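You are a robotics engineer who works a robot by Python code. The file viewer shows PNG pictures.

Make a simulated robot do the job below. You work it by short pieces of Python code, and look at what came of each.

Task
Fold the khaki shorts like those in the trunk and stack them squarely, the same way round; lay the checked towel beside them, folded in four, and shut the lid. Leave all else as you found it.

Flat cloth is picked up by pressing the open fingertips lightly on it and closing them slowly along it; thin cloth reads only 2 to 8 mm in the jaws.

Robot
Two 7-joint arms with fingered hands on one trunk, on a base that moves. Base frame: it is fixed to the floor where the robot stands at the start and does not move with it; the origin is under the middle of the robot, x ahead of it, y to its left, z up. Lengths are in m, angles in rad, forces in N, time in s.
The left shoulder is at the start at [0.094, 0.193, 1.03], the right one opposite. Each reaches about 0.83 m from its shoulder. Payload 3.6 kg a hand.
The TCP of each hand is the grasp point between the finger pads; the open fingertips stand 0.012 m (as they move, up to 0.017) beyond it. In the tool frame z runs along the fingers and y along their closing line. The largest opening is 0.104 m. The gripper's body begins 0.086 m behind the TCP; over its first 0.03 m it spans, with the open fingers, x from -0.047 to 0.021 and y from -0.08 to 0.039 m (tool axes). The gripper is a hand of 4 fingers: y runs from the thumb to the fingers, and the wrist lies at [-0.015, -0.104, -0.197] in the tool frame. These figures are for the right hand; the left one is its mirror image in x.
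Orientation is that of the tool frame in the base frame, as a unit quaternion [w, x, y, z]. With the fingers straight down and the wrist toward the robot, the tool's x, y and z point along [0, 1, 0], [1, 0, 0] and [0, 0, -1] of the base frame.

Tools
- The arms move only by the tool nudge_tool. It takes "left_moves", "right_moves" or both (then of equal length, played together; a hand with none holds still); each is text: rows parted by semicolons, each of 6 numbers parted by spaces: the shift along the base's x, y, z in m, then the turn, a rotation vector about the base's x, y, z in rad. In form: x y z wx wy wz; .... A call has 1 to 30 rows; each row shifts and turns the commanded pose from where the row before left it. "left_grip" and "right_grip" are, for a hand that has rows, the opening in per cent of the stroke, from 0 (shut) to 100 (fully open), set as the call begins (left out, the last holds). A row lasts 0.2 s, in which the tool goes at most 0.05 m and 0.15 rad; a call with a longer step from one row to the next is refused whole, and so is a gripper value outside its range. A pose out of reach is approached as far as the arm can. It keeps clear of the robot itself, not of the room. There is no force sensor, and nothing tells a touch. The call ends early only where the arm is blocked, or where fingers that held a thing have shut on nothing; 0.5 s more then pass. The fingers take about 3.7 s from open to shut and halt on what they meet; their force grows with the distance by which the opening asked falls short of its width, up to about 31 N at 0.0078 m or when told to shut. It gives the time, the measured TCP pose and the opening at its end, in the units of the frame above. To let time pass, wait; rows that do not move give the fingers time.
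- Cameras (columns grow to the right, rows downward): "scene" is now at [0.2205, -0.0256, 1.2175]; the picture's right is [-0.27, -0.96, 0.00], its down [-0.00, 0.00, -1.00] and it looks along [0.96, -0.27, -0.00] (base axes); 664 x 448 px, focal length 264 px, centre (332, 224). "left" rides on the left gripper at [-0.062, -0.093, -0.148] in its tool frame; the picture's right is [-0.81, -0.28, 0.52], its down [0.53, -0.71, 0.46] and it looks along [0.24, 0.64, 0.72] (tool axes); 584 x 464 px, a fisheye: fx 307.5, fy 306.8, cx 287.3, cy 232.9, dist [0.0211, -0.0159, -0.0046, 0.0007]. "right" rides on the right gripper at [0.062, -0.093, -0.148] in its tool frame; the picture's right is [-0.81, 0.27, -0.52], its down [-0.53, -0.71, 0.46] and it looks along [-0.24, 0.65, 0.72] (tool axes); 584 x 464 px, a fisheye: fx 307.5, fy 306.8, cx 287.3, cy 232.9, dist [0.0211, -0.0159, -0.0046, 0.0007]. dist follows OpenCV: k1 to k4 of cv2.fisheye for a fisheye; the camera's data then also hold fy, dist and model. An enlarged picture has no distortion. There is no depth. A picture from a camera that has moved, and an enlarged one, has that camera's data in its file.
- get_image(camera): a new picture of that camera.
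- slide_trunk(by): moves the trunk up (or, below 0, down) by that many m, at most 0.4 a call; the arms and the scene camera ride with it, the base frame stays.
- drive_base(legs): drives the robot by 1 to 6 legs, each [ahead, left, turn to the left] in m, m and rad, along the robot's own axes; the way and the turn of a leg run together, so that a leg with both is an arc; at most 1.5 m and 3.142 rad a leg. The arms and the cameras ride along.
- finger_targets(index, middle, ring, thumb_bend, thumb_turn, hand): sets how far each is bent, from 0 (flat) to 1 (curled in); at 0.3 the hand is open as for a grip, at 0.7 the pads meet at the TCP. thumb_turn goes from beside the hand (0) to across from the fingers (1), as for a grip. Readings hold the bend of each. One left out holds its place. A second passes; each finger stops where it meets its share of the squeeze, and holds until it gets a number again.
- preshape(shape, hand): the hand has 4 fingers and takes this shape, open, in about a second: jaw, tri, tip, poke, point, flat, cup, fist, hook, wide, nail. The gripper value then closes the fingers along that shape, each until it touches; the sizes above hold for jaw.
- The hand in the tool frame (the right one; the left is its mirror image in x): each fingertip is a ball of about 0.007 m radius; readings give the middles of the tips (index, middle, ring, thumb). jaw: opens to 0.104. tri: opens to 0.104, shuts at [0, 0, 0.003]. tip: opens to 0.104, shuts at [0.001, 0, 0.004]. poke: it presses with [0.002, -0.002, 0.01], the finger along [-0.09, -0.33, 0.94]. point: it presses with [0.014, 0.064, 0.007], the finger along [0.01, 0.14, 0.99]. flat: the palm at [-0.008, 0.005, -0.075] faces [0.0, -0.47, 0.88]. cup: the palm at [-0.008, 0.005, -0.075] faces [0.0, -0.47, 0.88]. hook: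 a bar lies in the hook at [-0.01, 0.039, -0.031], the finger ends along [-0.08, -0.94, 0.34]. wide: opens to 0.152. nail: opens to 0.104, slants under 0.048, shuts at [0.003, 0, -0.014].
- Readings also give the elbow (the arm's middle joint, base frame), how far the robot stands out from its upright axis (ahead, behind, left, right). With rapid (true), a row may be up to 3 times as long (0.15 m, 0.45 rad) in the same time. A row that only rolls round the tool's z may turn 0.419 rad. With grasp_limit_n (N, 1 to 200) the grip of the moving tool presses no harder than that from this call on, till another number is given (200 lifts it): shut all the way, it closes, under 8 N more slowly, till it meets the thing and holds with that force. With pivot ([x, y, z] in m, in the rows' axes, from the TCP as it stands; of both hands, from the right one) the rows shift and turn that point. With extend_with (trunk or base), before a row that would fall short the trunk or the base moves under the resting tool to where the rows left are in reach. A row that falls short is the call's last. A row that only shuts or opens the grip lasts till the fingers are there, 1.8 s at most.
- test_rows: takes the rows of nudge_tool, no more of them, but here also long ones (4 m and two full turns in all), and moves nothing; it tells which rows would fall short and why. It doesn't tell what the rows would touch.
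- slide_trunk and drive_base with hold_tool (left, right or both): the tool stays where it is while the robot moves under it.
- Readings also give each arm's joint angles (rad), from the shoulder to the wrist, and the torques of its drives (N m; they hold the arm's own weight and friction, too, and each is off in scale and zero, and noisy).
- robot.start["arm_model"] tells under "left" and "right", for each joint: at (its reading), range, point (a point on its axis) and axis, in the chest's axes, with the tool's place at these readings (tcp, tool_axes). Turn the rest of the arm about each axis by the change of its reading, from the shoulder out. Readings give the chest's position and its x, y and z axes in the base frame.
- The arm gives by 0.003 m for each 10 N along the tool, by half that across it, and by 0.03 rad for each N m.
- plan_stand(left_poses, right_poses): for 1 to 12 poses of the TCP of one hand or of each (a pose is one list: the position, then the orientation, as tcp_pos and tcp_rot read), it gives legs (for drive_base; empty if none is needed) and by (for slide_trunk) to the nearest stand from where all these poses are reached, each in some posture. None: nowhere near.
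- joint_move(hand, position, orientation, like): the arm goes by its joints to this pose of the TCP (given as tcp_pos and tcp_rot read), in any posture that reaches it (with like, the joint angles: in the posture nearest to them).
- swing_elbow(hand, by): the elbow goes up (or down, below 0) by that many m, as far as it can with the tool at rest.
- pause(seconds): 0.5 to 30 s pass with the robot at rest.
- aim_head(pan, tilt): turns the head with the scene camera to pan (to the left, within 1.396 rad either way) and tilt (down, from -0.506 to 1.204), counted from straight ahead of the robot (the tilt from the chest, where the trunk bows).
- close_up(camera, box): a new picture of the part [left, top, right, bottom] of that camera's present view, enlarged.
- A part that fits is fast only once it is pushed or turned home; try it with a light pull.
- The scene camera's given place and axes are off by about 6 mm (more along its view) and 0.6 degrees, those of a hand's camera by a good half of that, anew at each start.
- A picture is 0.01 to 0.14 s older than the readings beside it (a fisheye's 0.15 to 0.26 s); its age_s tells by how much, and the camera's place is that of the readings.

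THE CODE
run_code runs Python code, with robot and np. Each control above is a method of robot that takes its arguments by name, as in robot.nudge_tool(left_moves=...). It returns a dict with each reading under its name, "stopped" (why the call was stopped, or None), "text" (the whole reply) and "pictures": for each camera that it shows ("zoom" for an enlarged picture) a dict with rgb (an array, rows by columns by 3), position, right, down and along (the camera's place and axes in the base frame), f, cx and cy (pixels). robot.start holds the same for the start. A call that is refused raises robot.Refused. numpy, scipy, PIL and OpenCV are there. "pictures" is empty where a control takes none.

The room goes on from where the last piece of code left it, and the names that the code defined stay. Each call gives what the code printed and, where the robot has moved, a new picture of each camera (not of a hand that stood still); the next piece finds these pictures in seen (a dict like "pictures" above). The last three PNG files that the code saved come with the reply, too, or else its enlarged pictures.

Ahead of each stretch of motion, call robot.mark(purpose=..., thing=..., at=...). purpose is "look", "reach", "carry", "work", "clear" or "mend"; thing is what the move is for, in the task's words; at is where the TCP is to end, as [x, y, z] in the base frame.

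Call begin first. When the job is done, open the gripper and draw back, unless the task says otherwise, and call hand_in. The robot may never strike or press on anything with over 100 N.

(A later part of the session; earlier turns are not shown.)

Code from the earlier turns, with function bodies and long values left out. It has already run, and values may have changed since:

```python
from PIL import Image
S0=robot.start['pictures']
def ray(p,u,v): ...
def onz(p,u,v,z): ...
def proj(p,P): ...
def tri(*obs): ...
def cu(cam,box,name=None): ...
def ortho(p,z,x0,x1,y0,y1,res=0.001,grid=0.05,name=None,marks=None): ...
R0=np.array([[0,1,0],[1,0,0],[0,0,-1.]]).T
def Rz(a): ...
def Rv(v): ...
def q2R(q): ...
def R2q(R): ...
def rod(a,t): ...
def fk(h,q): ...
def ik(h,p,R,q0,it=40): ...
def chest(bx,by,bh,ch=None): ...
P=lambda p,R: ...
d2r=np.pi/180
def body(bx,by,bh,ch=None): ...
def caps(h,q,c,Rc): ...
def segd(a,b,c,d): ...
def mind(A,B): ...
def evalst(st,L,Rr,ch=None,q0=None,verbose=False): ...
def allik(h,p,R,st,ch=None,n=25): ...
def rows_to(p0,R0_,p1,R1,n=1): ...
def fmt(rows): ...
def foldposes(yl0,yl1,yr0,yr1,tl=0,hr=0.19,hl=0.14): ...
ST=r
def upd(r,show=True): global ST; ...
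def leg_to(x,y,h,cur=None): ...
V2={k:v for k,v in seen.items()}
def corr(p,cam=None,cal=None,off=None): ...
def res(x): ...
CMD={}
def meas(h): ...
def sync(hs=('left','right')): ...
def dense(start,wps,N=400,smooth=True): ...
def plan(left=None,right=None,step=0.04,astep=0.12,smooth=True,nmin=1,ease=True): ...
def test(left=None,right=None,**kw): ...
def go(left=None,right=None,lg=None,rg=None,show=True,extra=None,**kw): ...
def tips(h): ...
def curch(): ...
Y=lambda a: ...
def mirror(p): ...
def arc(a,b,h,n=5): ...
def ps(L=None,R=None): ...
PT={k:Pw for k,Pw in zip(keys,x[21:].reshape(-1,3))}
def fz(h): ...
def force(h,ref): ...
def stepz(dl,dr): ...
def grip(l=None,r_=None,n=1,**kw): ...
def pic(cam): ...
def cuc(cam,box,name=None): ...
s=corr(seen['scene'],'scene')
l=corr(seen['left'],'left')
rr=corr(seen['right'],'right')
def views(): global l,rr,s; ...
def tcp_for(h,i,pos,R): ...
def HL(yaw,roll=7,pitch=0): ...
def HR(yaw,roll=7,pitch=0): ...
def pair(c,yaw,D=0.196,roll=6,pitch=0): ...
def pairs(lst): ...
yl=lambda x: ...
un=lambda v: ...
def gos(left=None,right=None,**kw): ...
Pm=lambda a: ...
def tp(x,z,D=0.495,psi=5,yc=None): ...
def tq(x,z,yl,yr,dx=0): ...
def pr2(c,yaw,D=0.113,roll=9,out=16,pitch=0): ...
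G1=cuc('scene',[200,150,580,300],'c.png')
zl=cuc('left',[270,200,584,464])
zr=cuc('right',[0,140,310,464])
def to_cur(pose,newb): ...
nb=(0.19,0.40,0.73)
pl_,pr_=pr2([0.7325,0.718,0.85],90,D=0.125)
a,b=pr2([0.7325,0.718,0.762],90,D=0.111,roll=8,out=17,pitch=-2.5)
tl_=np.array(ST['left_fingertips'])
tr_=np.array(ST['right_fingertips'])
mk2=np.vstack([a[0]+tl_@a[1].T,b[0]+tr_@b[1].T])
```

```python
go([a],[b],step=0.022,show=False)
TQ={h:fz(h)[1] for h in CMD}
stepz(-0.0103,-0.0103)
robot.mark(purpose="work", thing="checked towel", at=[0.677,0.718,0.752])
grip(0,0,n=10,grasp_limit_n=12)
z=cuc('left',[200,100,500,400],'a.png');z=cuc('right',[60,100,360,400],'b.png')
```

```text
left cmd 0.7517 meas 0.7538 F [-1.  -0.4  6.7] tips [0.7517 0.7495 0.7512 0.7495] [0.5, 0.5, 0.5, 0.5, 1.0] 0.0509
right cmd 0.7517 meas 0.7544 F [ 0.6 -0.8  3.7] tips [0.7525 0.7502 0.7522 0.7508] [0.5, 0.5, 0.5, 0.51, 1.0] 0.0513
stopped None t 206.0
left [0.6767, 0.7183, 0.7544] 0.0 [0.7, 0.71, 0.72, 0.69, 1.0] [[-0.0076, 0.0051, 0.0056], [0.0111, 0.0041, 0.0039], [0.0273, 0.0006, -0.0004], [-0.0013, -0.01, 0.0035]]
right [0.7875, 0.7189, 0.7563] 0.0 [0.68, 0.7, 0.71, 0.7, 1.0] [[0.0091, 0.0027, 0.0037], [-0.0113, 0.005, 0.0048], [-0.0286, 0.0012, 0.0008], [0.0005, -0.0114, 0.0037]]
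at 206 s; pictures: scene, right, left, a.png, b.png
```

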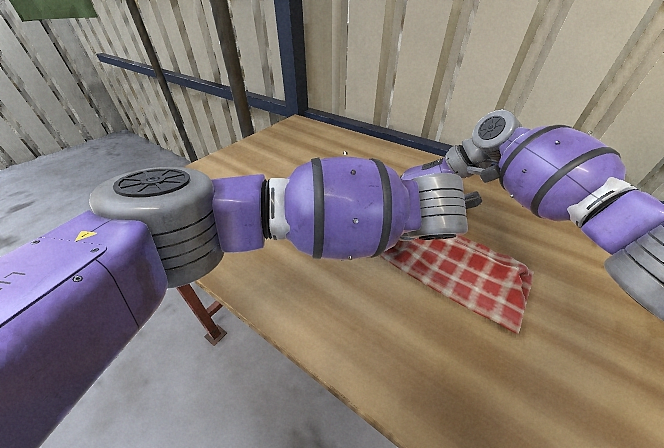

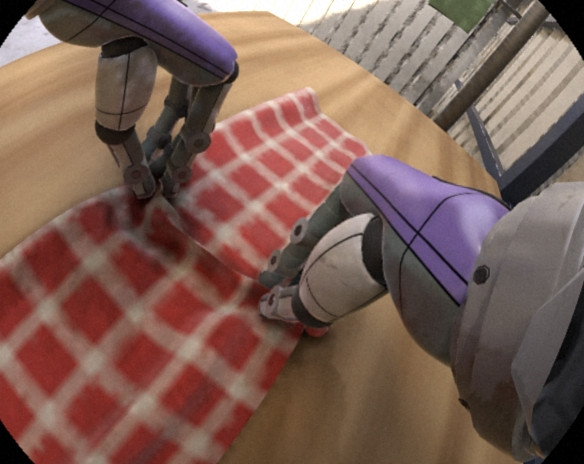

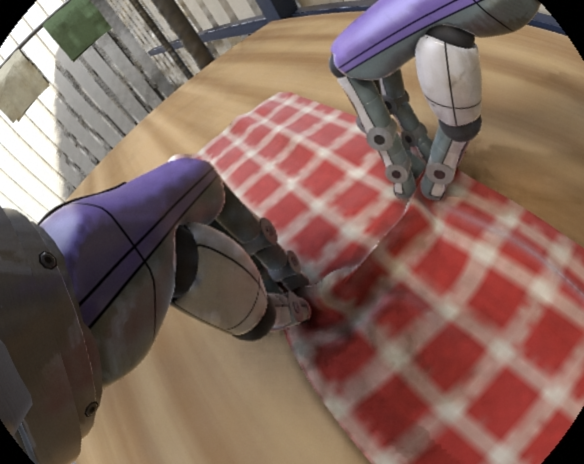

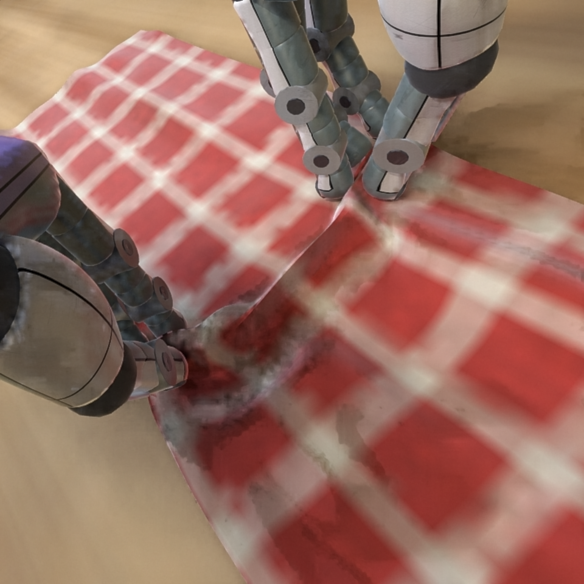

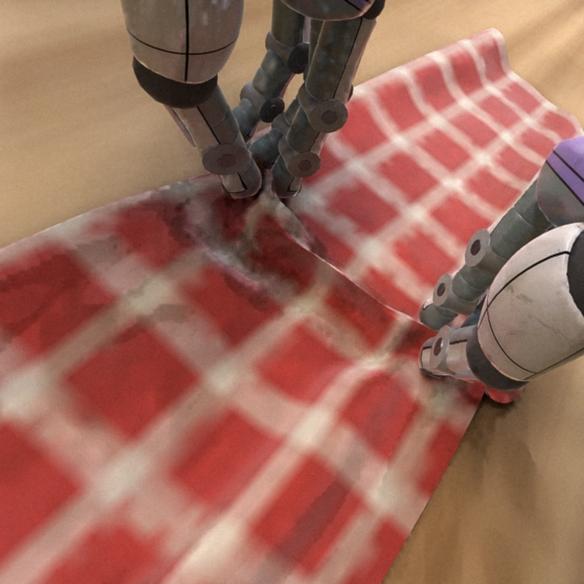

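```python
robot.mark(purpose="carry", thing="checked towel", at=[0.70,0.70,1.15])
K=dict(D=0.113,roll=8,out=17)
a,b=pr2([0.7325,0.718,0.87],90,pitch=-4,**K)
gos([a],[b],step=0.018,show=False)
print(ST['left_fingertips'],ST['right_fingertips'])
z=cuc('scene',[330,150,580,340],'a.png')
```

```text
[[-0.0076, 0.0051, 0.0056], [0.0111, 0.0041, 0.0039], [0.0273, 0.0006, -0.0004], [-0.0012, -0.01, 0.0034]] [[0.006, 0.0016, 0.0038], [-0.0122, 0.0035, 0.0052], [-0.0277, 0.0005, 0.0012], [-0.0009, -0.0108, 0.0035]]
at 208 s; pictures: scene, right, left, a.png
```

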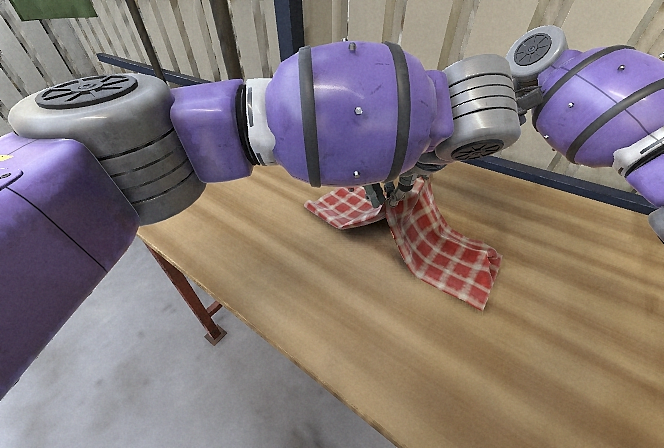

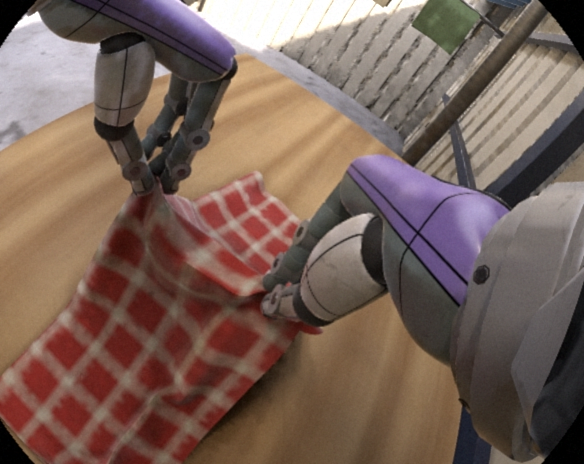

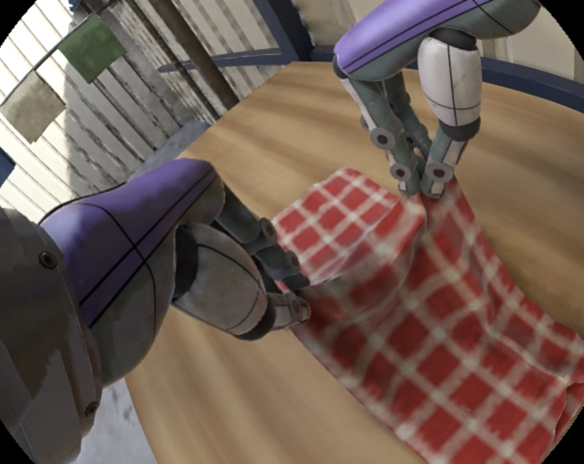

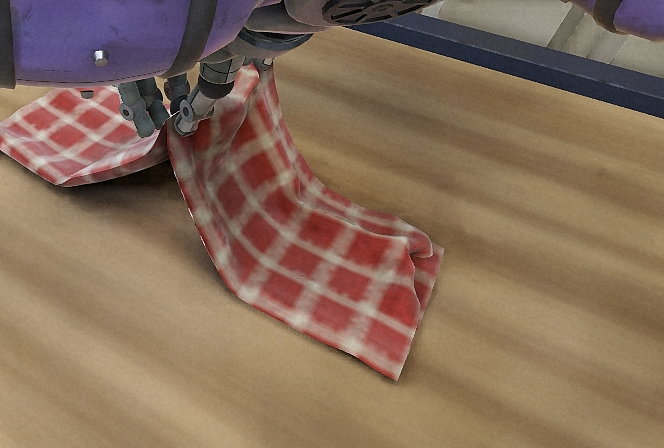

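```python
print('bed foot',onz(corr(S0['right']),262,455,0.0),onz(corr(S0['right']),262,455,0.3))
nb=(0.17,-0.12,0.1)
K=dict(D=0.121,roll=8,out=15)
fin=pr2([0.745,-0.265,1.15],6,pitch=-12,**K);a,b=to_cur(fin[0],nb),to_cur(fin[1],nb);print(a[0],b[0])
m=pr2([0.732,0.71,1.02],82,pitch=-8,**K)
gos([m[0],a],[m[1],b],step=0.028,astep=0.08,show=False)
lg=leg_to(*nb);x0,y0,h0=ST['robot x, y, heading']
rel=Rz(-h0)@((a[0]+b[0])/2-[x0,y0,0]);x,y,h=x0,y0,h0
for i in range(10):
    d=Rz(h+lg[2]/20)[:2,:2]@lg[:2]/10;x+=d[0];y+=d[1];h+=lg[2]/10;print(np.round([x,y,h],3),(Rz(h)@rel+[x,y,0]).round(3))
```

```text
bed foot [ 0.34195058 -0.87041947  0.        ] [ 0.34395703 -0.71023713  0.3       ]
[0.69294507 0.67573045 1.15      ] [0.77450886 0.5863529  1.15      ]
[0.198 0.355 0.672] [0.761 0.544 1.15 ]
[0.209 0.302 0.608] [0.782 0.455 1.15 ]
[0.216 0.249 0.544] [0.797 0.366 1.15 ]
[0.219 0.196 0.481] [0.807 0.275 1.15 ]
[0.22  0.142 0.418] [0.811 0.184 1.15 ]
[0.216 0.089 0.354] [0.809 0.093 1.15 ]
[0.21  0.035 0.29 ] [0.802 0.002 1.15 ]
[ 0.2   -0.017  0.227] [ 0.789 -0.088  1.15 ]
[ 0.187 -0.069  0.163] [ 0.77  -0.177  1.15 ]
[ 0.17 -0.12  0.1 ] [ 0.745 -0.265  1.15 ]
at 212 s; pictures: scene, right, left
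```

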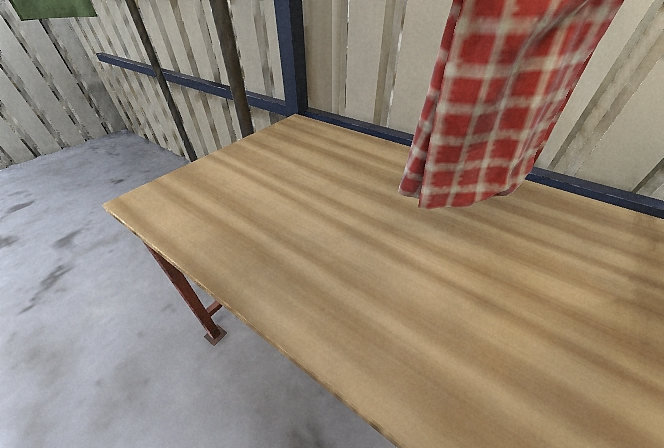

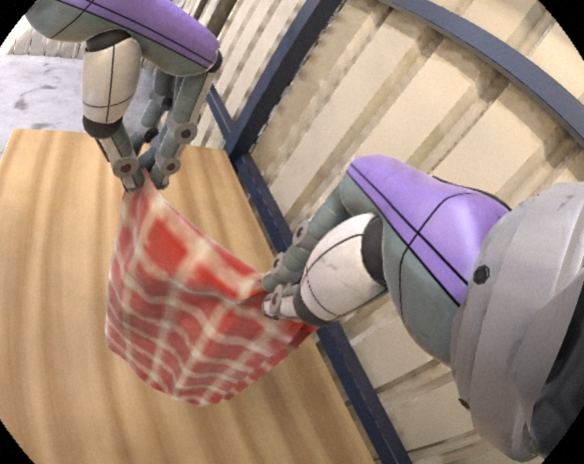

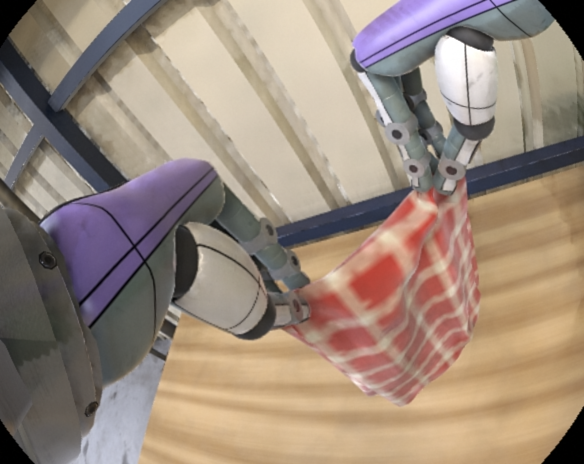

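```python
robot.mark(purpose="carry", thing="checked towel", at=[0.74,-0.205,1.15])
r=upd(robot.drive_base(legs=[lg]));sync()
upd(robot.aim_head(pan=-0.3,tilt=0.6),False);
```

```text
stopped None t 217.7 base [0.1723, -0.1307, 0.106] chest [0.252, -0.1226, 1.0425]
left [0.7427, -0.2095, 1.1497] [0.104, 0.759, 0.642, 0.033] w 0.0 q [2.686, 0.037, -1.222, 1.288, 1.253, -1.538, 1.026] el [0.52, 0.085, 1.184]
right [0.7555, -0.3284, 1.1496] [0.021, 0.554, 0.825, 0.109] w 0.0 q [2.51, 0.99, -0.986, 1.588, 1.536, -1.581, 0.384] el [0.493, -0.539, 1.103]
at 220 s; pictures: scene, right, left
```

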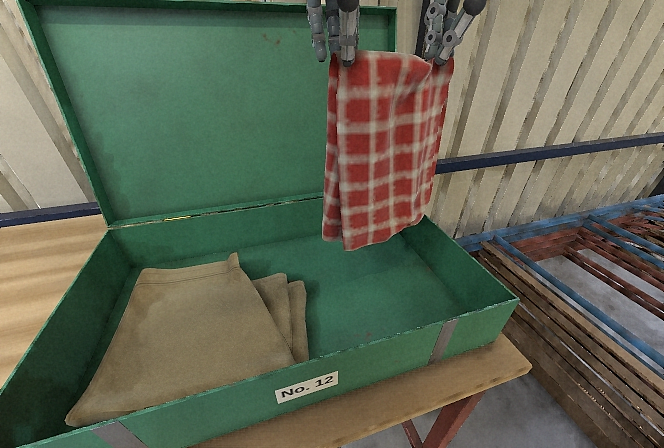

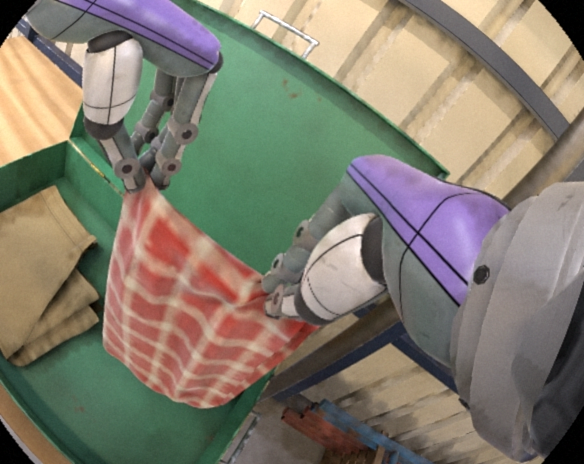

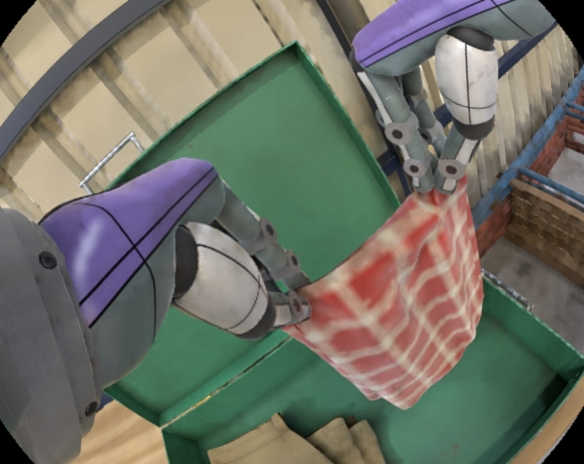

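```python
views()
print('near L',tri((s,345,251),(l,405,409),(rr,104,345)))
print('far L',tri((s,323,238),(l,372,399)))
print('near R',tri((s,418,222),(l,477,335),(rr,205,407)))
print('FR top',onz(s,519,299,0.85),onz(l,583,371,0.85))
print('shorts leg',tri((s,304,281),(l,365,420),(rr,99,319)))
z=cuc('scene',[290,30,490,270],'a.png')
ortho(s,0.745,0.52,1.0,-0.5,0.1,res=0.0009,name='b.png');
```

```text
near L (array([ 0.7191, -0.2128,  0.8719]), [0.0006, 0.001, 0.0009])
far L (array([ 0.7544, -0.1821,  0.8769]), [0.0012, 0.0012])
near R (array([ 0.7467, -0.3506,  0.8932]), [0.0021, 0.016, 0.0144])
FR top [ 0.59334694 -0.44495468  0.85      ] [ 0.5948679  -0.42737441  0.85      ]
shorts leg (array([ 0.7653, -0.1416,  0.7673]), [0.001, 0.0011, 0.0009])
at 221 s; pictures: a.png, b.png
```

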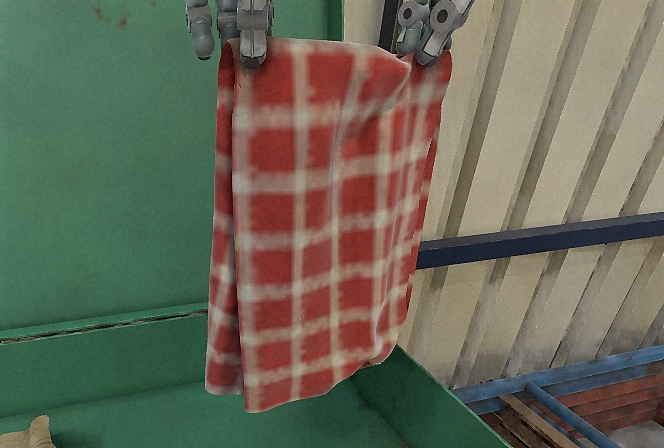

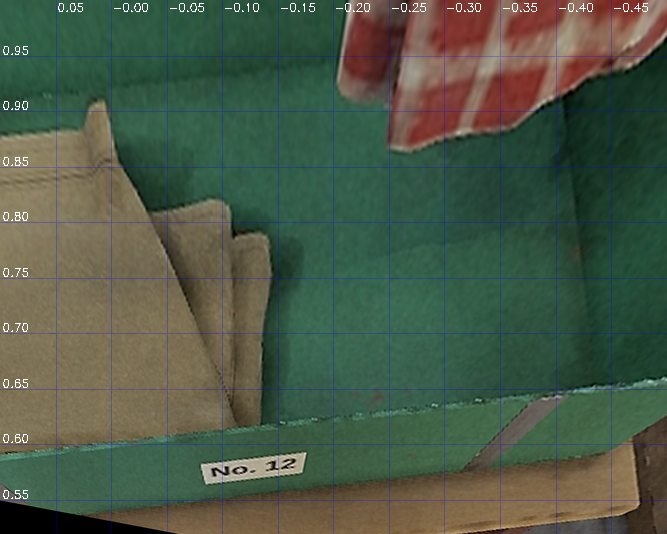

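```python
yt_=lambda x:-0.263+(x-0.765)*0.105
K=dict(D=0.123,roll=8,out=15)
sq=[pr2([x,yt_(x),z],6,pitch=p,**K) for x,z,p in((0.86,1.125,-24),(0.932,1.065,-30),(0.936,1.022,-30),(0.90,0.98,-27),(0.82,0.912,-18),(0.745,0.855,-8))]
robot.mark(purpose="carry", thing="checked towel", at=[0.649,-0.213,0.77])
gos([x[0] for x in sq],[x[1] for x in sq],step=0.02,show=False)
```

```text
at 227 s; pictures: scene, right, left
```

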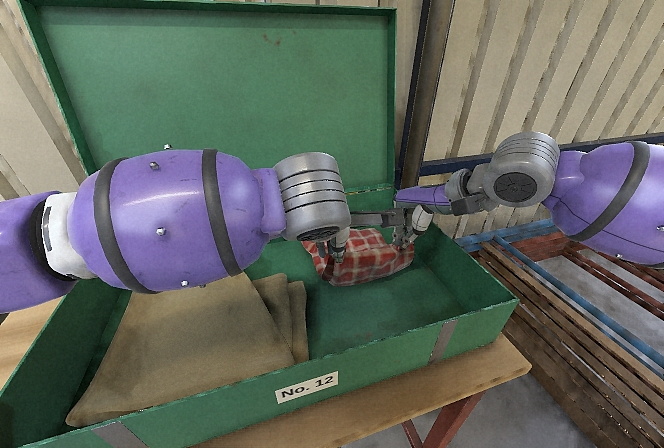

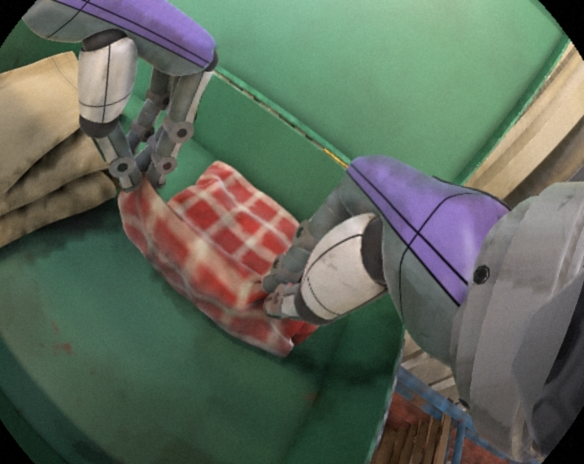

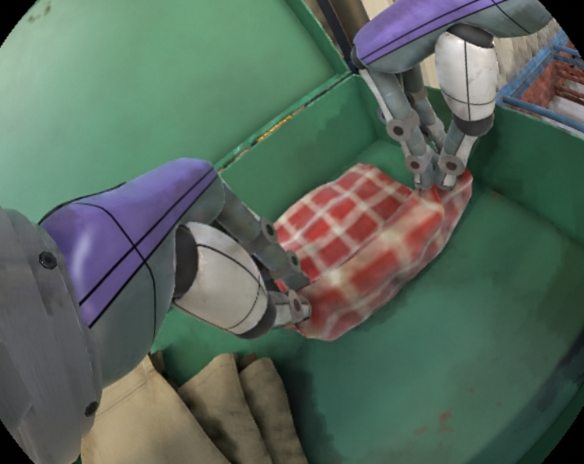

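```python
views()
print('far L',onz(rr,217,160,0.75),'far R',onz(l,361,163,0.75))
sq=[pr2([x,yt_(x),z],6,pitch=p,**K) for x,z,p in((0.69,0.812,0),(0.662,0.785,4))]
gos([x[0] for x in sq],[x[1] for x in sq],step=0.016,show=False)
l=pic('left');rr=pic('right')
ortho(l,0.75,0.56,1.0,-0.47,-0.05,res=0.0007,name='a.png');ortho(rr,0.75,0.56,1.0,-0.47,-0.05,res=0.0007,name='b.png');
```

```text
far L [ 0.9249592  -0.14163599  0.75      ] far R [ 0.9313194  -0.34401684  0.75      ]
at 229 s; pictures: scene, right, left, a.png, b.png
```

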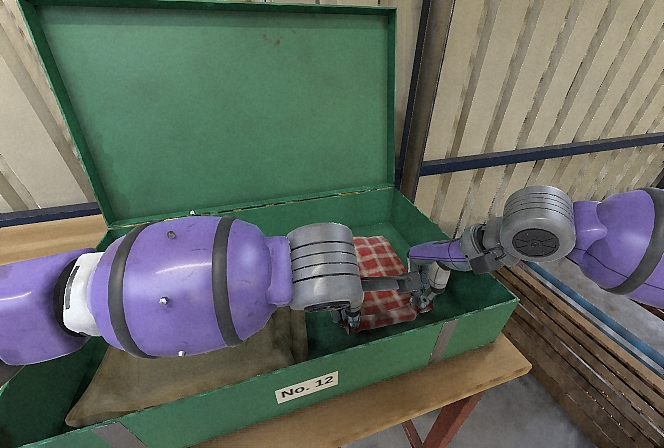

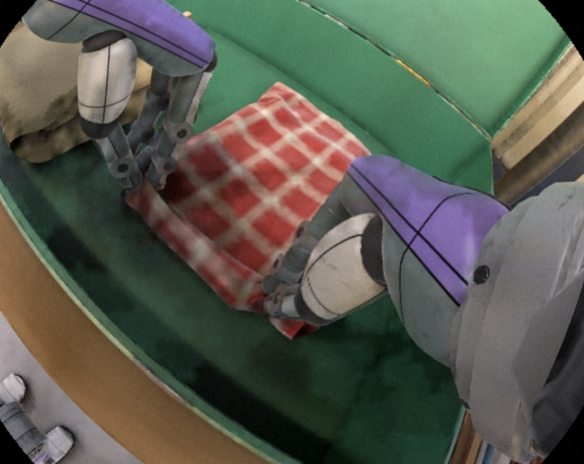

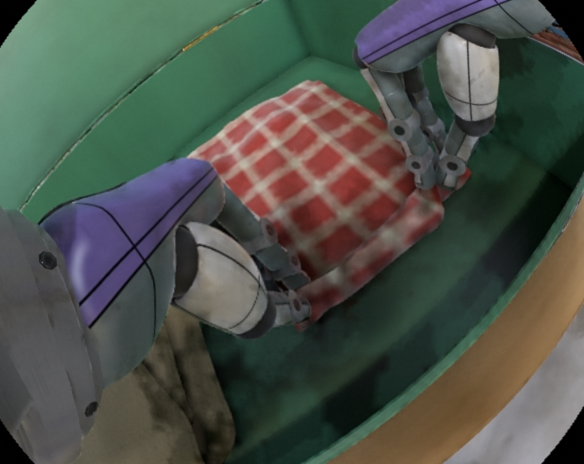

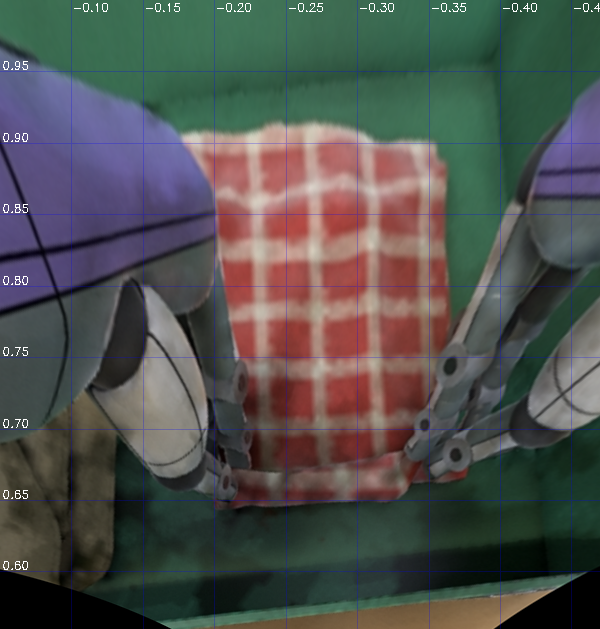

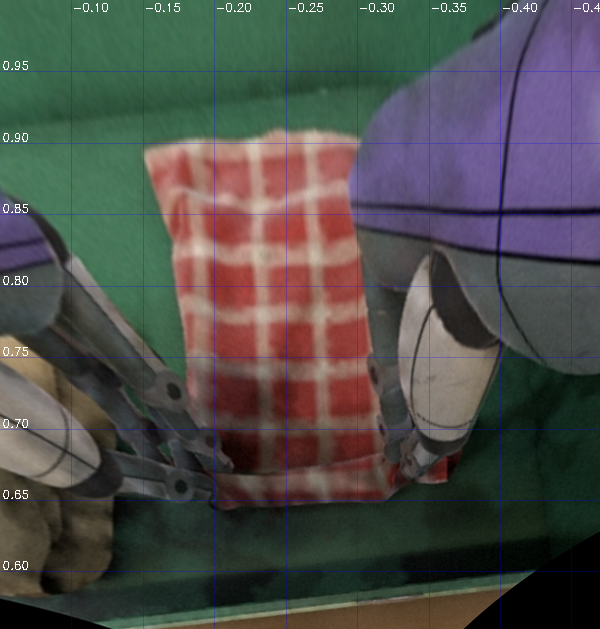

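```python
f1=cuc('right',[190,60,390,220],'a.png');f2=cuc('left',[180,60,420,240],'b.png');f3=cuc('scene',[340,220,440,340],'c.png')
print('far L',tri((rr,277,83),(l,190,157)))
```

```text
far L (array([ 0.8149, -0.1953,  0.7986]), [0.0011, 0.0011])
at 229 s; pictures: a.png, b.png, c.png
```

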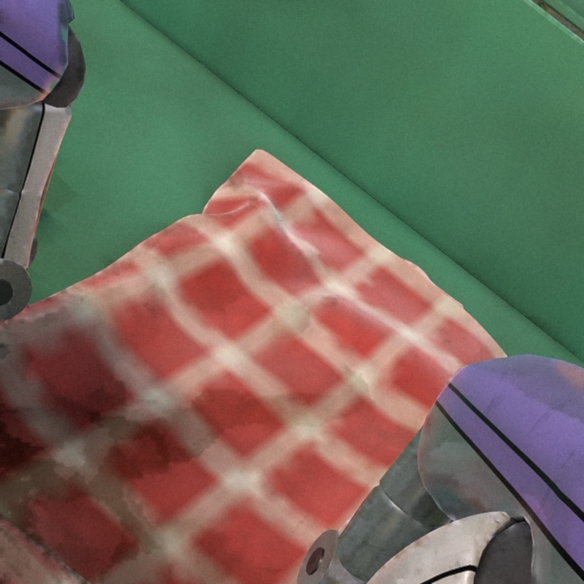

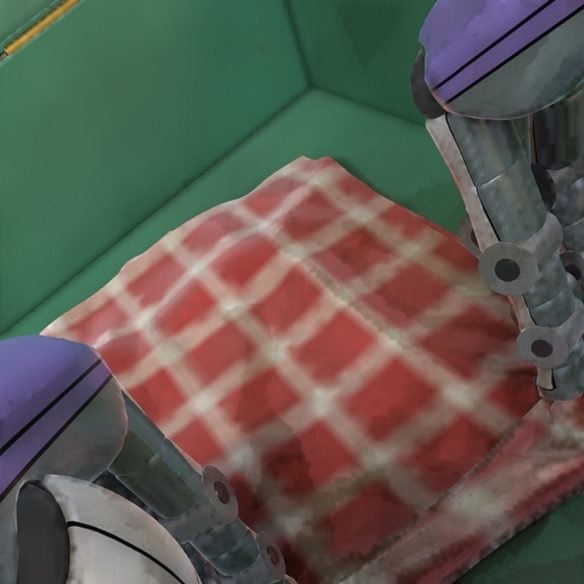

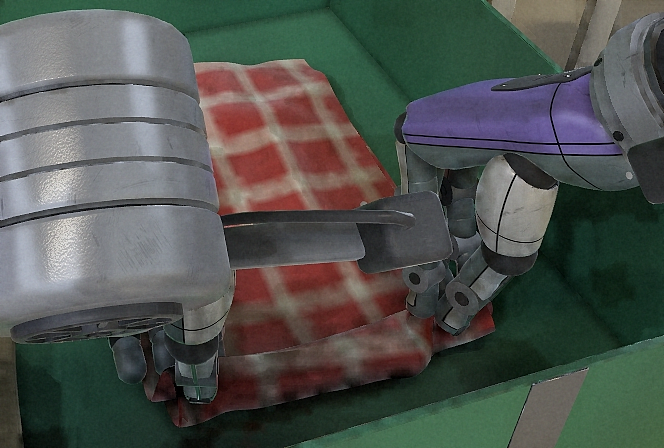

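```python
for a,b in (((340,288),(135,325)),((410,333),(200,267)),((292,315),(165,350)),((360,378),(235,310)),((225,355),(200,405)),((307,430),(278,350)),((385,258),(105,285)),((450,300),(170,240)),((238,482),(322,405))):
    print(tri((f1,*a),(f2,*b)))
print('far R',tri((f2,305,157),(f3,303,60)),tri((f2,330,158),(f3,325,75)))
```

```text
(array([ 0.8813, -0.2244,  0.7327]), [0.0008, 0.0008])
(array([ 0.857 , -0.2697,  0.7561]), [0.0001, 0.0001])
(array([ 0.8252, -0.2315,  0.7487]), [0.0016, 0.0016])
(array([ 0.8228, -0.2705,  0.7483]), [0.0, 0.0])
(array([ 0.7839, -0.2308,  0.7454]), [0.0006, 0.0006])
(array([ 0.7834, -0.274 ,  0.7464]), [0.0006, 0.0006])
(array([ 0.9249, -0.2226,  0.7351]), [0.0029, 0.0029])
(array([ 0.8997, -0.2672,  0.7532]), [0.0003, 0.0003])
(array([ 0.7444, -0.2735,  0.7436]), [0.0003, 0.0003])
far R (array([ 0.9104, -0.3602,  0.7409]), [0.0005, 0.0005]) (array([ 0.8789, -0.3626,  0.7511]), [0.0013, 0.0013])
at 229 s; pictures: none, as the robot has not moved
```

```python
a,b=pr2([0.652,yt_(0.652),0.768],6,pitch=5,**K)
gos([a],[b],step=0.01,show=False)
print((meas('left')[0]-CMD['left'][0]).round(4),(meas('right')[0]-CMD['right'][0]).round(4))
robot.mark(purpose="clear", thing="checked towel", at=[0.65,-0.10,1.0])
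grip(26,26,n=1)
wl=[(CMD['left'][0]+[0.003,0,0.05],None),([0.67,-0.17,0.91],HL(0,6,0)),([0.68,-0.06,1.0],HL(3,6,-6))]
wr=[(CMD['right'][0]+[0.003,0,0.05],None),([0.675,-0.345,0.91],HR(12,6,0)),([0.68,-0.40,1.0],HR(6,6,-6))]
gos(wl,wr,step=0.03,show=False)
```

```text
[-0.0001  0.0007  0.0011] [0.0007 0.0019 0.0014]
stopped None t 230.9
left [0.646, -0.2127, 0.7679] 0.0262 [0.59, 0.59, 0.59, 0.6, 1.0] [[-0.006, 0.0209, 0.0036], [0.0108, 0.0206, 0.0039], [0.0277, 0.0208, 0.0], [0.0, -0.0222, 0.0029]]
right [0.6588, -0.3354, 0.7684] 0.0268 [0.6, 0.59, 0.6, 0.6, 1.0] [[0.0062, 0.0209, 0.0036], [-0.0119, 0.0203, 0.0041], [-0.0286, 0.0213, 0.0001], [0.0001, -0.022, 0.0032]]
at 234 s; pictures: scene, right, left
```

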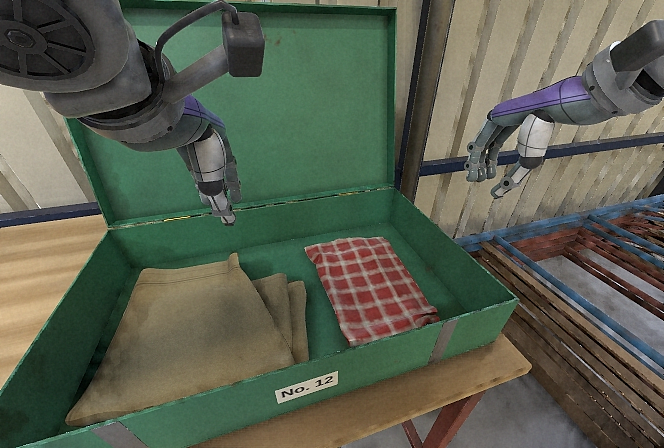

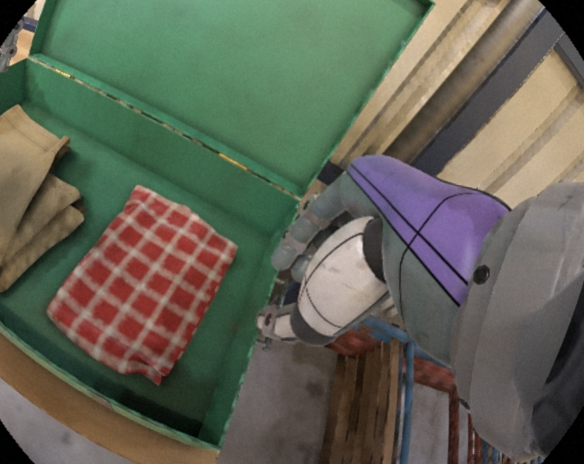

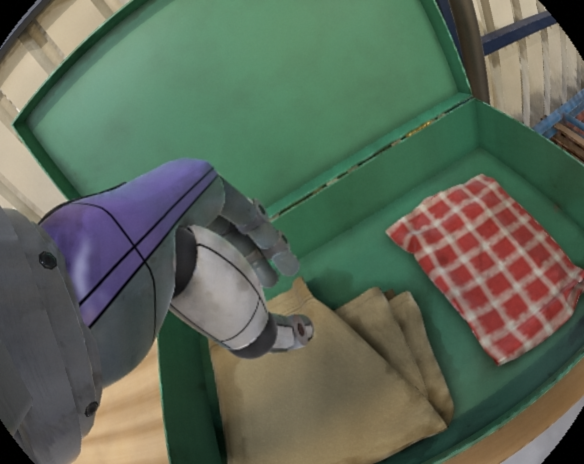

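```python
views()
f1=cuc('right',[35,170,255,395],'a.png');f2=cuc('left',[370,160,584,375],'b.png')
ortho(f1,0.75,0.56,1.0,-0.47,-0.05,res=0.0007,name='c.png');
```

```text
at 234 s; pictures: a.png, b.png, c.png
```

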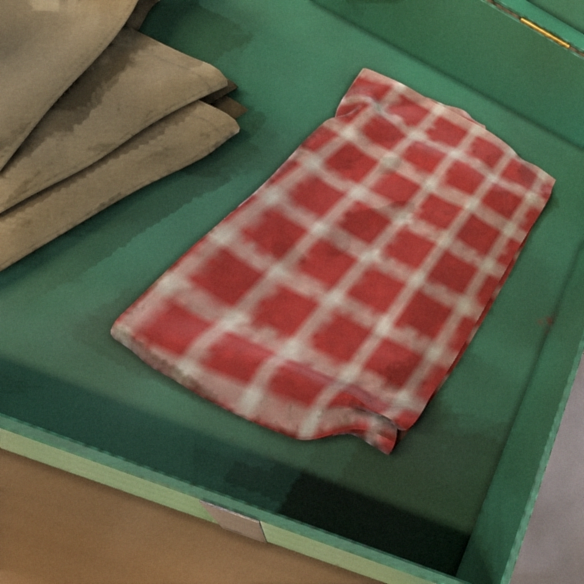

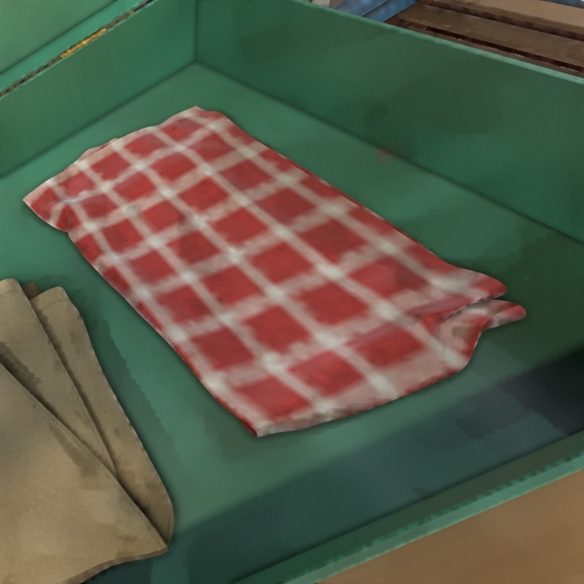

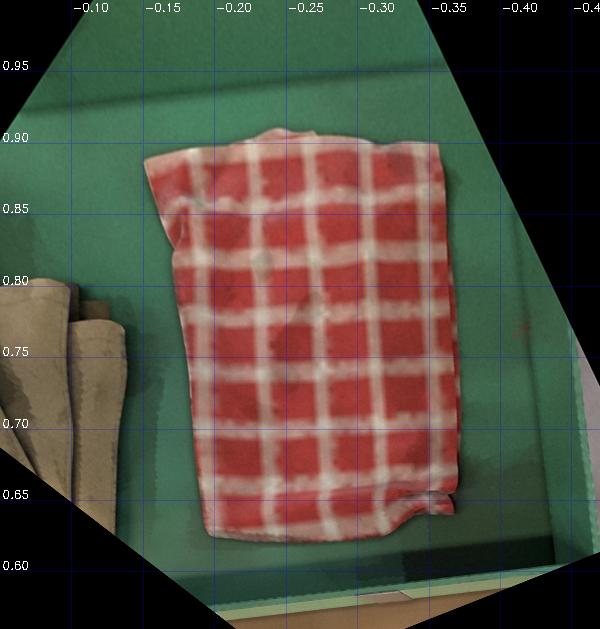

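```python
print('hump',tri((s,236,254),(l,299,278),(rr,68,137)))
robot.mark(purpose="look", thing="lid", at=[0.68,-0.40,1.0])
upd(robot.aim_head(pan=-0.1,tilt=0.2),False)
s=pic('scene');Image.fromarray(s['rgb']).save('a.png')
print(proj(s,np.array([1.04,-0.07,1.24])))
```

```text
hump (array([ 0.8493, -0.0053,  0.789 ]), [0.0024, 0.0018, 0.001])
[[319.07933746 151.27510738]]
at 235 s; pictures: scene, a.png
```

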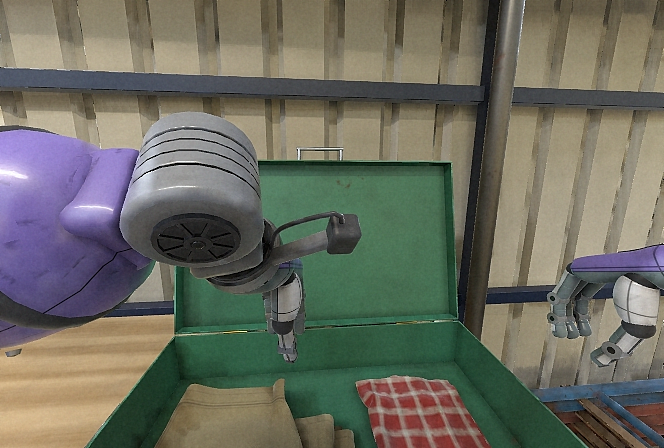

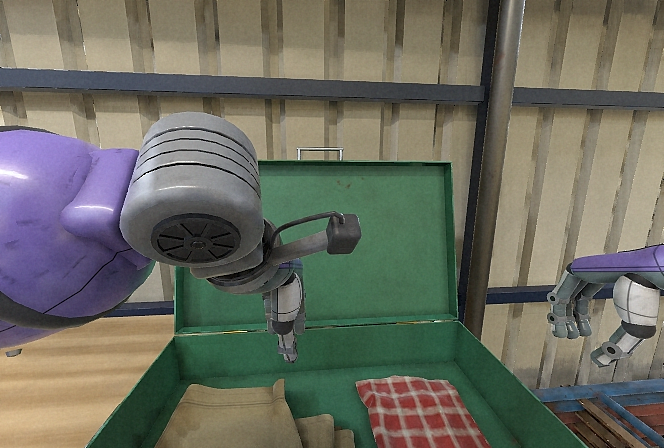

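```python
h1=cuc('scene',[280,130,360,180],'a.png')
def crop(p,box,k,name):
    im=Image.fromarray(p['rgb']).crop(box);im.resize((im.width*k,im.height*k),Image.LANCZOS).save(name)
crop(S0['right'],(280,0,360,60),8,'b.png');crop(V2['right'],(310,0,380,50),9,'c.png')
```

```text
at 235 s; pictures: a.png, b.png, c.png
```

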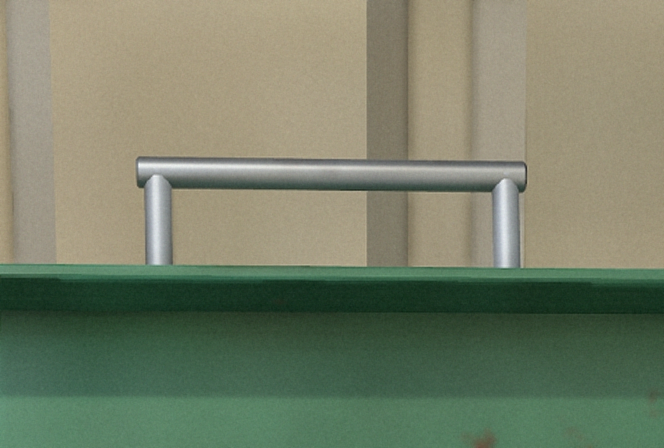

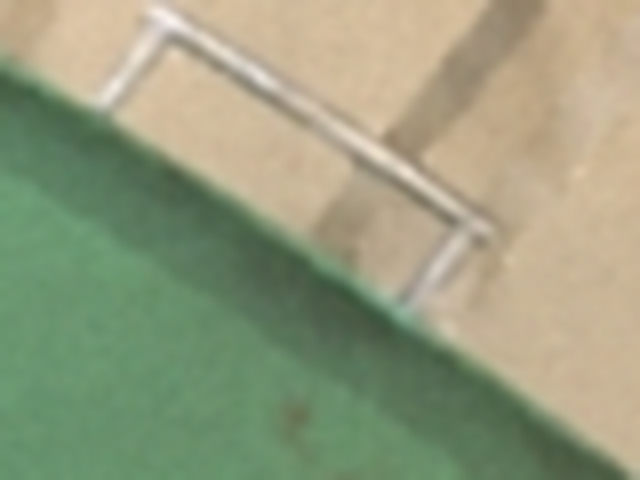

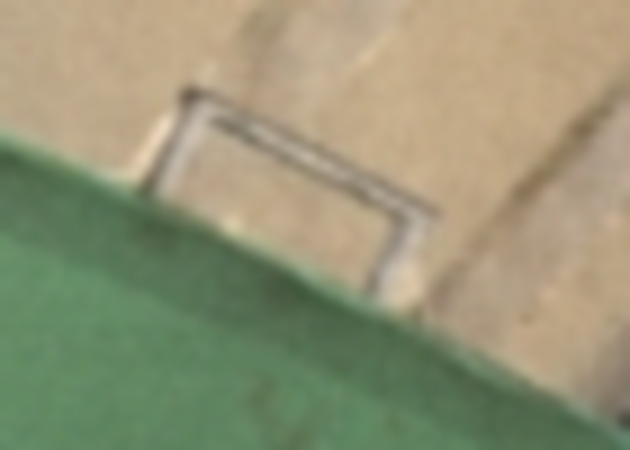

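```python
r0=corr(S0['right']);r2=corr(V2['right'])
HLp,e1=tri((h1,158,172),(r0,280+168/8-.5,25/8-.5),(r2,310+203/9-.5,106/9-.5));HRp,e2=tri((h1,507,177),(r0,280+470/8-.5,224/8-.5),(r2,310+416/9-.5,216/9-.5))
print(HLp,e1,HRp,e2,np.linalg.norm(HLp-HRp))
print('post base',tri((r0,280+103/8-.5,108/8-.5),(r2,310+152/9-.5,194/9-.5)),tri((r0,280+405/8-.5,308/8-.5),(r2,310+376/9-.5,296/9-.5)))
hg=cuc('scene',[160,300,480,360],'a.png');hl=cuc('left',[380,70,500,170],'b.png');hr=cuc('right',[170,120,320,230],'c.png')
```

```text
[ 1.0486 -0.0208  1.2446] [0.0019, 0.0014, 0.0007] [ 1.0612 -0.1196  1.2441] [0.0031, 0.0023, 0.001] 0.09960145581265366
post base (array([ 1.0416, -0.02  ,  1.2144]), [0.0001, 0.0001]) (array([ 1.0514, -0.1187,  1.2146]), [0.0013, 0.0013])
at 235 s; pictures: a.png, b.png, c.png
```

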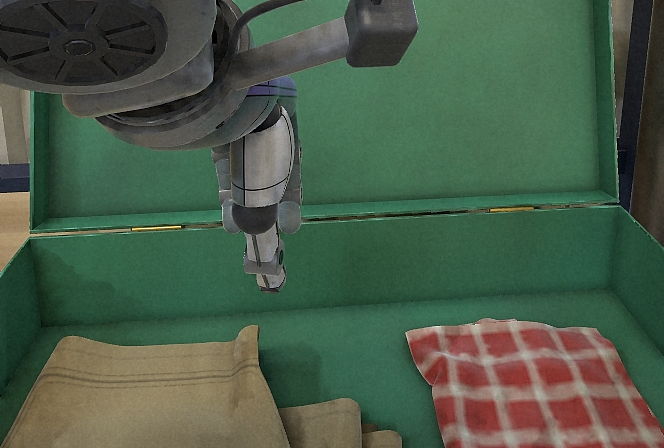

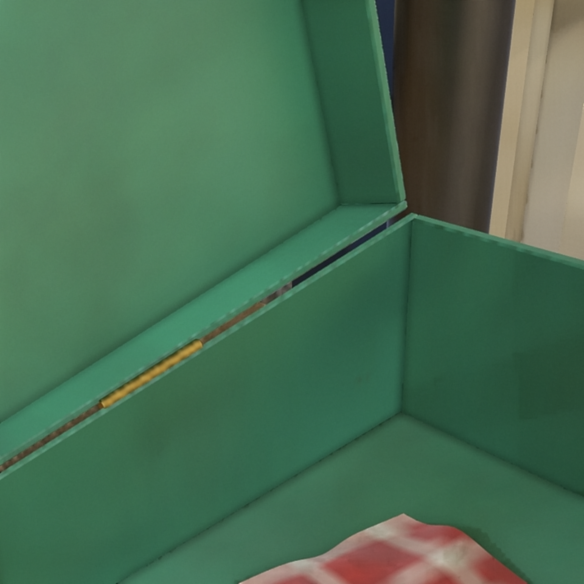

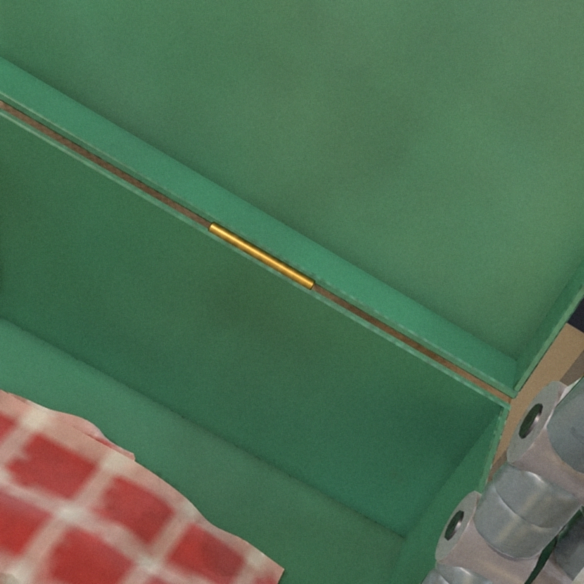

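```python
hA=tri((hg,490,210),(hl,102,405),(hr,210,227));hB=tri((hg,534,209),(hl,201,344),(hr,313,286));print(hA,hB)
hz=(hA[0][2]+hB[0][2])/2
print(onz(hg,132,229,hz),onz(hg,181,228,hz),onz(rr,57,70,hz),onz(rr,71,77,hz))
TU=np.array([np.cos(6.2*d2r),np.sin(6.2*d2r),0]);TV=np.array([-TU[1],TU[0],0])
Hc=(HLp+HRp)/2;hp=(hA[0]+hB[0])/2;H0=hp+((Hc-hp)@TV)*TV
rad=np.linalg.norm(Hc-H0);ang0=np.degrees(np.arctan2((Hc-H0)[2],-(Hc-H0)@TU));print(H0,rad,ang0)
for k in('tFLt','tBLt'): print(k,(PT[k]-H0)@TU,(PT[k]-H0)@TV,(PT[k]-H0)[2])
print('FR',(np.array([0.590,-0.441,0.85])-H0)@TU, 'lidTL',(np.array([0.9942,0.2409,1.2125])-H0)@np.stack([TU,TV,[0,0,1]],1))
def lidpose(a,pitch,dr=0):
    return H0+(rad+dr)*(-np.cos(a*d2r)*TU+[0,0,np.sin(a*d2r)]),Rz(6.2*d2r)@Pm(pitch)@R0
for p in(-10,-25,-40): print(p,ps(R=[lidpose(ang0,p,0.04),lidpose(ang0,p)]),'|',ps(R=[lidpose(ang0,p,0.04),lidpose(ang0,p),lidpose(60,p-10),lidpose(2,-40)]))
```

```text
(array([ 0.9524, -0.2507,  0.8508]), [0.0012, 0.0011, 0.0008]) (array([ 0.9573, -0.3004,  0.8507]), [0.0016, 0.0013, 0.0004])
[0.9098364  0.13078745 0.85075   ] [0.91268195 0.08031    0.85075   ] [0.91097141 0.12339341 0.85075   ] [0.91522437 0.07882343 0.85075   ]
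[ 0.93396902 -0.08333731  0.85075   ] 0.41196826444109236 107.17381611601584
tFLt -0.3791309637165273 0.31593845997956166 -0.001955945448211316
tBLt -0.0033295027688673936 0.3166978357558669 0.0013485446825316494
FR -0.38058447260686074 lidTL [0.09489611 0.31583593 0.36175   ]
-10 legs: [[0.3, 0.075, 0.0]] by: 0.2 | legs: [[0.3, 0.225, 0.0], [0.0, 0.0, 0.262]] by: 0.1
-25 legs: [[0.225, 0.075, 0.0]] by: 0.2 | legs: [[0.3, 0.3, 0.0]] by: 0.1
-40 legs: [[0.225, 0.0, 0.0]] by: 0.1 | legs: [[0.3, 0.225, 0.0]] by: 0.0
at 235 s; pictures: scene
```

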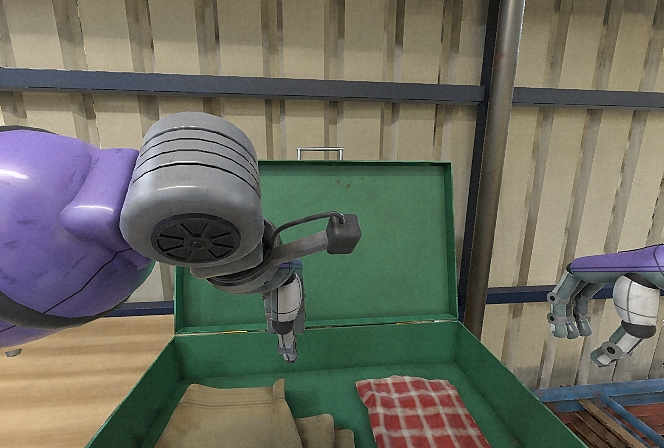

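```python
pit=lambda a: -38-(ang0-a)/(ang0-2.5)*24
def lp(a,back=0.0):
    p,R=lidpose(a,pit(a));return p+(0.002-back)*R[:,2],R
Q0={'left':np.array([2.1,0.9,-1.4,1.5,1.2,-0.9,0.1]),'right':np.array([2.4,0.7,-1.1,1.2,1.2,-1.2,0.4])}
for stn in [(0.19,0.03,0.25),(0.22,0.03,0.25),(0.24,0.02,0.25),(0.22,0.05,0.35)]:
    print(stn,evalst(stn,[],[lp(ang0,0.06),lp(ang0),lp(90),lp(70)],q0=Q0))
print(evalst((0.23,0.03,0.25),[],[lp(ang0,0.06),lp(ang0),lp(90),lp(70),lp(62)],q0=Q0,verbose=True))
for stn in [(-0.03,0.05,0.1),(-0.06,0.05,0.1),(-0.03,0.0,0.0)]:
    print(stn,evalst(stn,[],[lp(68),lp(45),lp(20),lp(2.5),lp(2.5,0.06)],q0=Q0,verbose=True))
```

```text
(0.19, 0.03, 0.25) (np.float64(0.005), 1, np.float64(0.127))
(0.22, 0.03, 0.25) (np.float64(0.0001), 1, np.float64(0.104))
(0.24, 0.02, 0.25) (np.float64(0.0001), 1, np.float64(0.084))
(0.22, 0.05, 0.35) (np.float64(0.0001), 1, np.float64(0.133))
0 [np.float64(0.0)] 1 0.205 [array([ 2.71,  0.53, -1.14,  0.84,  0.92, -1.15,  0.38])]
1 [np.float64(0.0)] 1 0.21 [array([ 2.61,  0.53, -1.15,  0.81,  0.9 , -1.04,  0.39])]
2 [np.float64(0.0)] 1 0.221 [array([ 2.63,  0.85, -1.12,  1.53,  0.87, -1.32,  0.7 ])]
3 [np.float64(0.0001)] 1 0.097 [array([ 2.66,  1.12, -1.03,  2.13,  0.94, -1.56,  0.95])]
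4 [np.float64(0.0001)] 1 0.055 [array([ 2.67,  1.22, -0.98,  2.35,  1.  , -1.63,  1.06])]
(np.float64(0.0001), 1, np.float64(0.055))
0 [np.float64(0.0001)] 1 0.224 [array([ 2.49,  0.55, -1.13,  1.02,  0.82, -0.87,  0.52])]
1 [np.float64(0.0)] 1 0.172 [array([ 2.24,  1.04, -1.1 ,  1.98,  0.52, -1.06,  1.05])]
2 [np.float64(0.0001)] 1 0.167 [array([ 1.71,  1.36, -1.14,  2.48, -0.18, -1.09,  1.57])]
3 [np.float64(0.0002)] 1 0.191 [array([ 1.36,  1.31, -1.34,  2.38, -0.87, -1.17,  1.91])]
4 [np.float64(0.0268)] 1 0.171 [array([ 1.33,  1.43, -1.39,  2.48, -0.97, -1.23,  1.96])]
(-0.03, 0.05, 0.1) (np.float64(0.0268), 1, np.float64(0.167))
0 [np.float64(0.0001)] 1 0.199 [array([ 2.51,  0.43, -1.12,  0.76,  0.87, -0.77,  0.38])]
1 [np.float64(0.0001)] 1 0.199 [array([ 2.22,  0.98, -1.1 ,  1.86,  0.5 , -1.  ,  1.  ])]
2 [np.float64(0.0001)] 1 0.189 [array([ 1.7 ,  1.29, -1.11,  2.37, -0.17, -1.03,  1.53])]
3 [np.float64(0.0001)] 1 0.209 [array([ 1.35,  1.25, -1.26,  2.28, -0.82, -1.09,  1.9 ])]
4 [np.float64(0.0046)] 1 0.169 [array([ 1.32,  1.39, -1.27,  2.48, -0.83, -1.18,  1.89])]
(-0.06, 0.05, 0.1) (np.float64(0.0046), 1, np.float64(0.169))
0 [np.float64(0.0001)] 1 0.164 [array([ 2.53,  0.28, -1.18,  0.84,  0.78, -0.82,  0.58])]
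1 [np.float64(0.0001)] 1 0.146 [array([ 2.3 ,  0.76, -1.2 ,  1.9 ,  0.43, -1.13,  1.14])]
2 [np.float64(0.0)] 1 0.143 [array([ 1.88,  1.  , -1.31,  2.41, -0.18, -1.26,  1.48])]
3 [np.float64(0.0001)] 1 0.181 [array([ 1.54,  1.  , -1.49,  2.32, -0.79, -1.25,  1.73])]
4 [np.float64(0.0159)] 1 0.144 [array([ 1.53,  1.07, -1.52,  2.48, -0.83, -1.35,  1.68])]
(-0.03, 0.0, 0.0) (np.float64(0.0159), 1, np.float64(0.143))
at 235 s; pictures: none, as the robot has not moved
```

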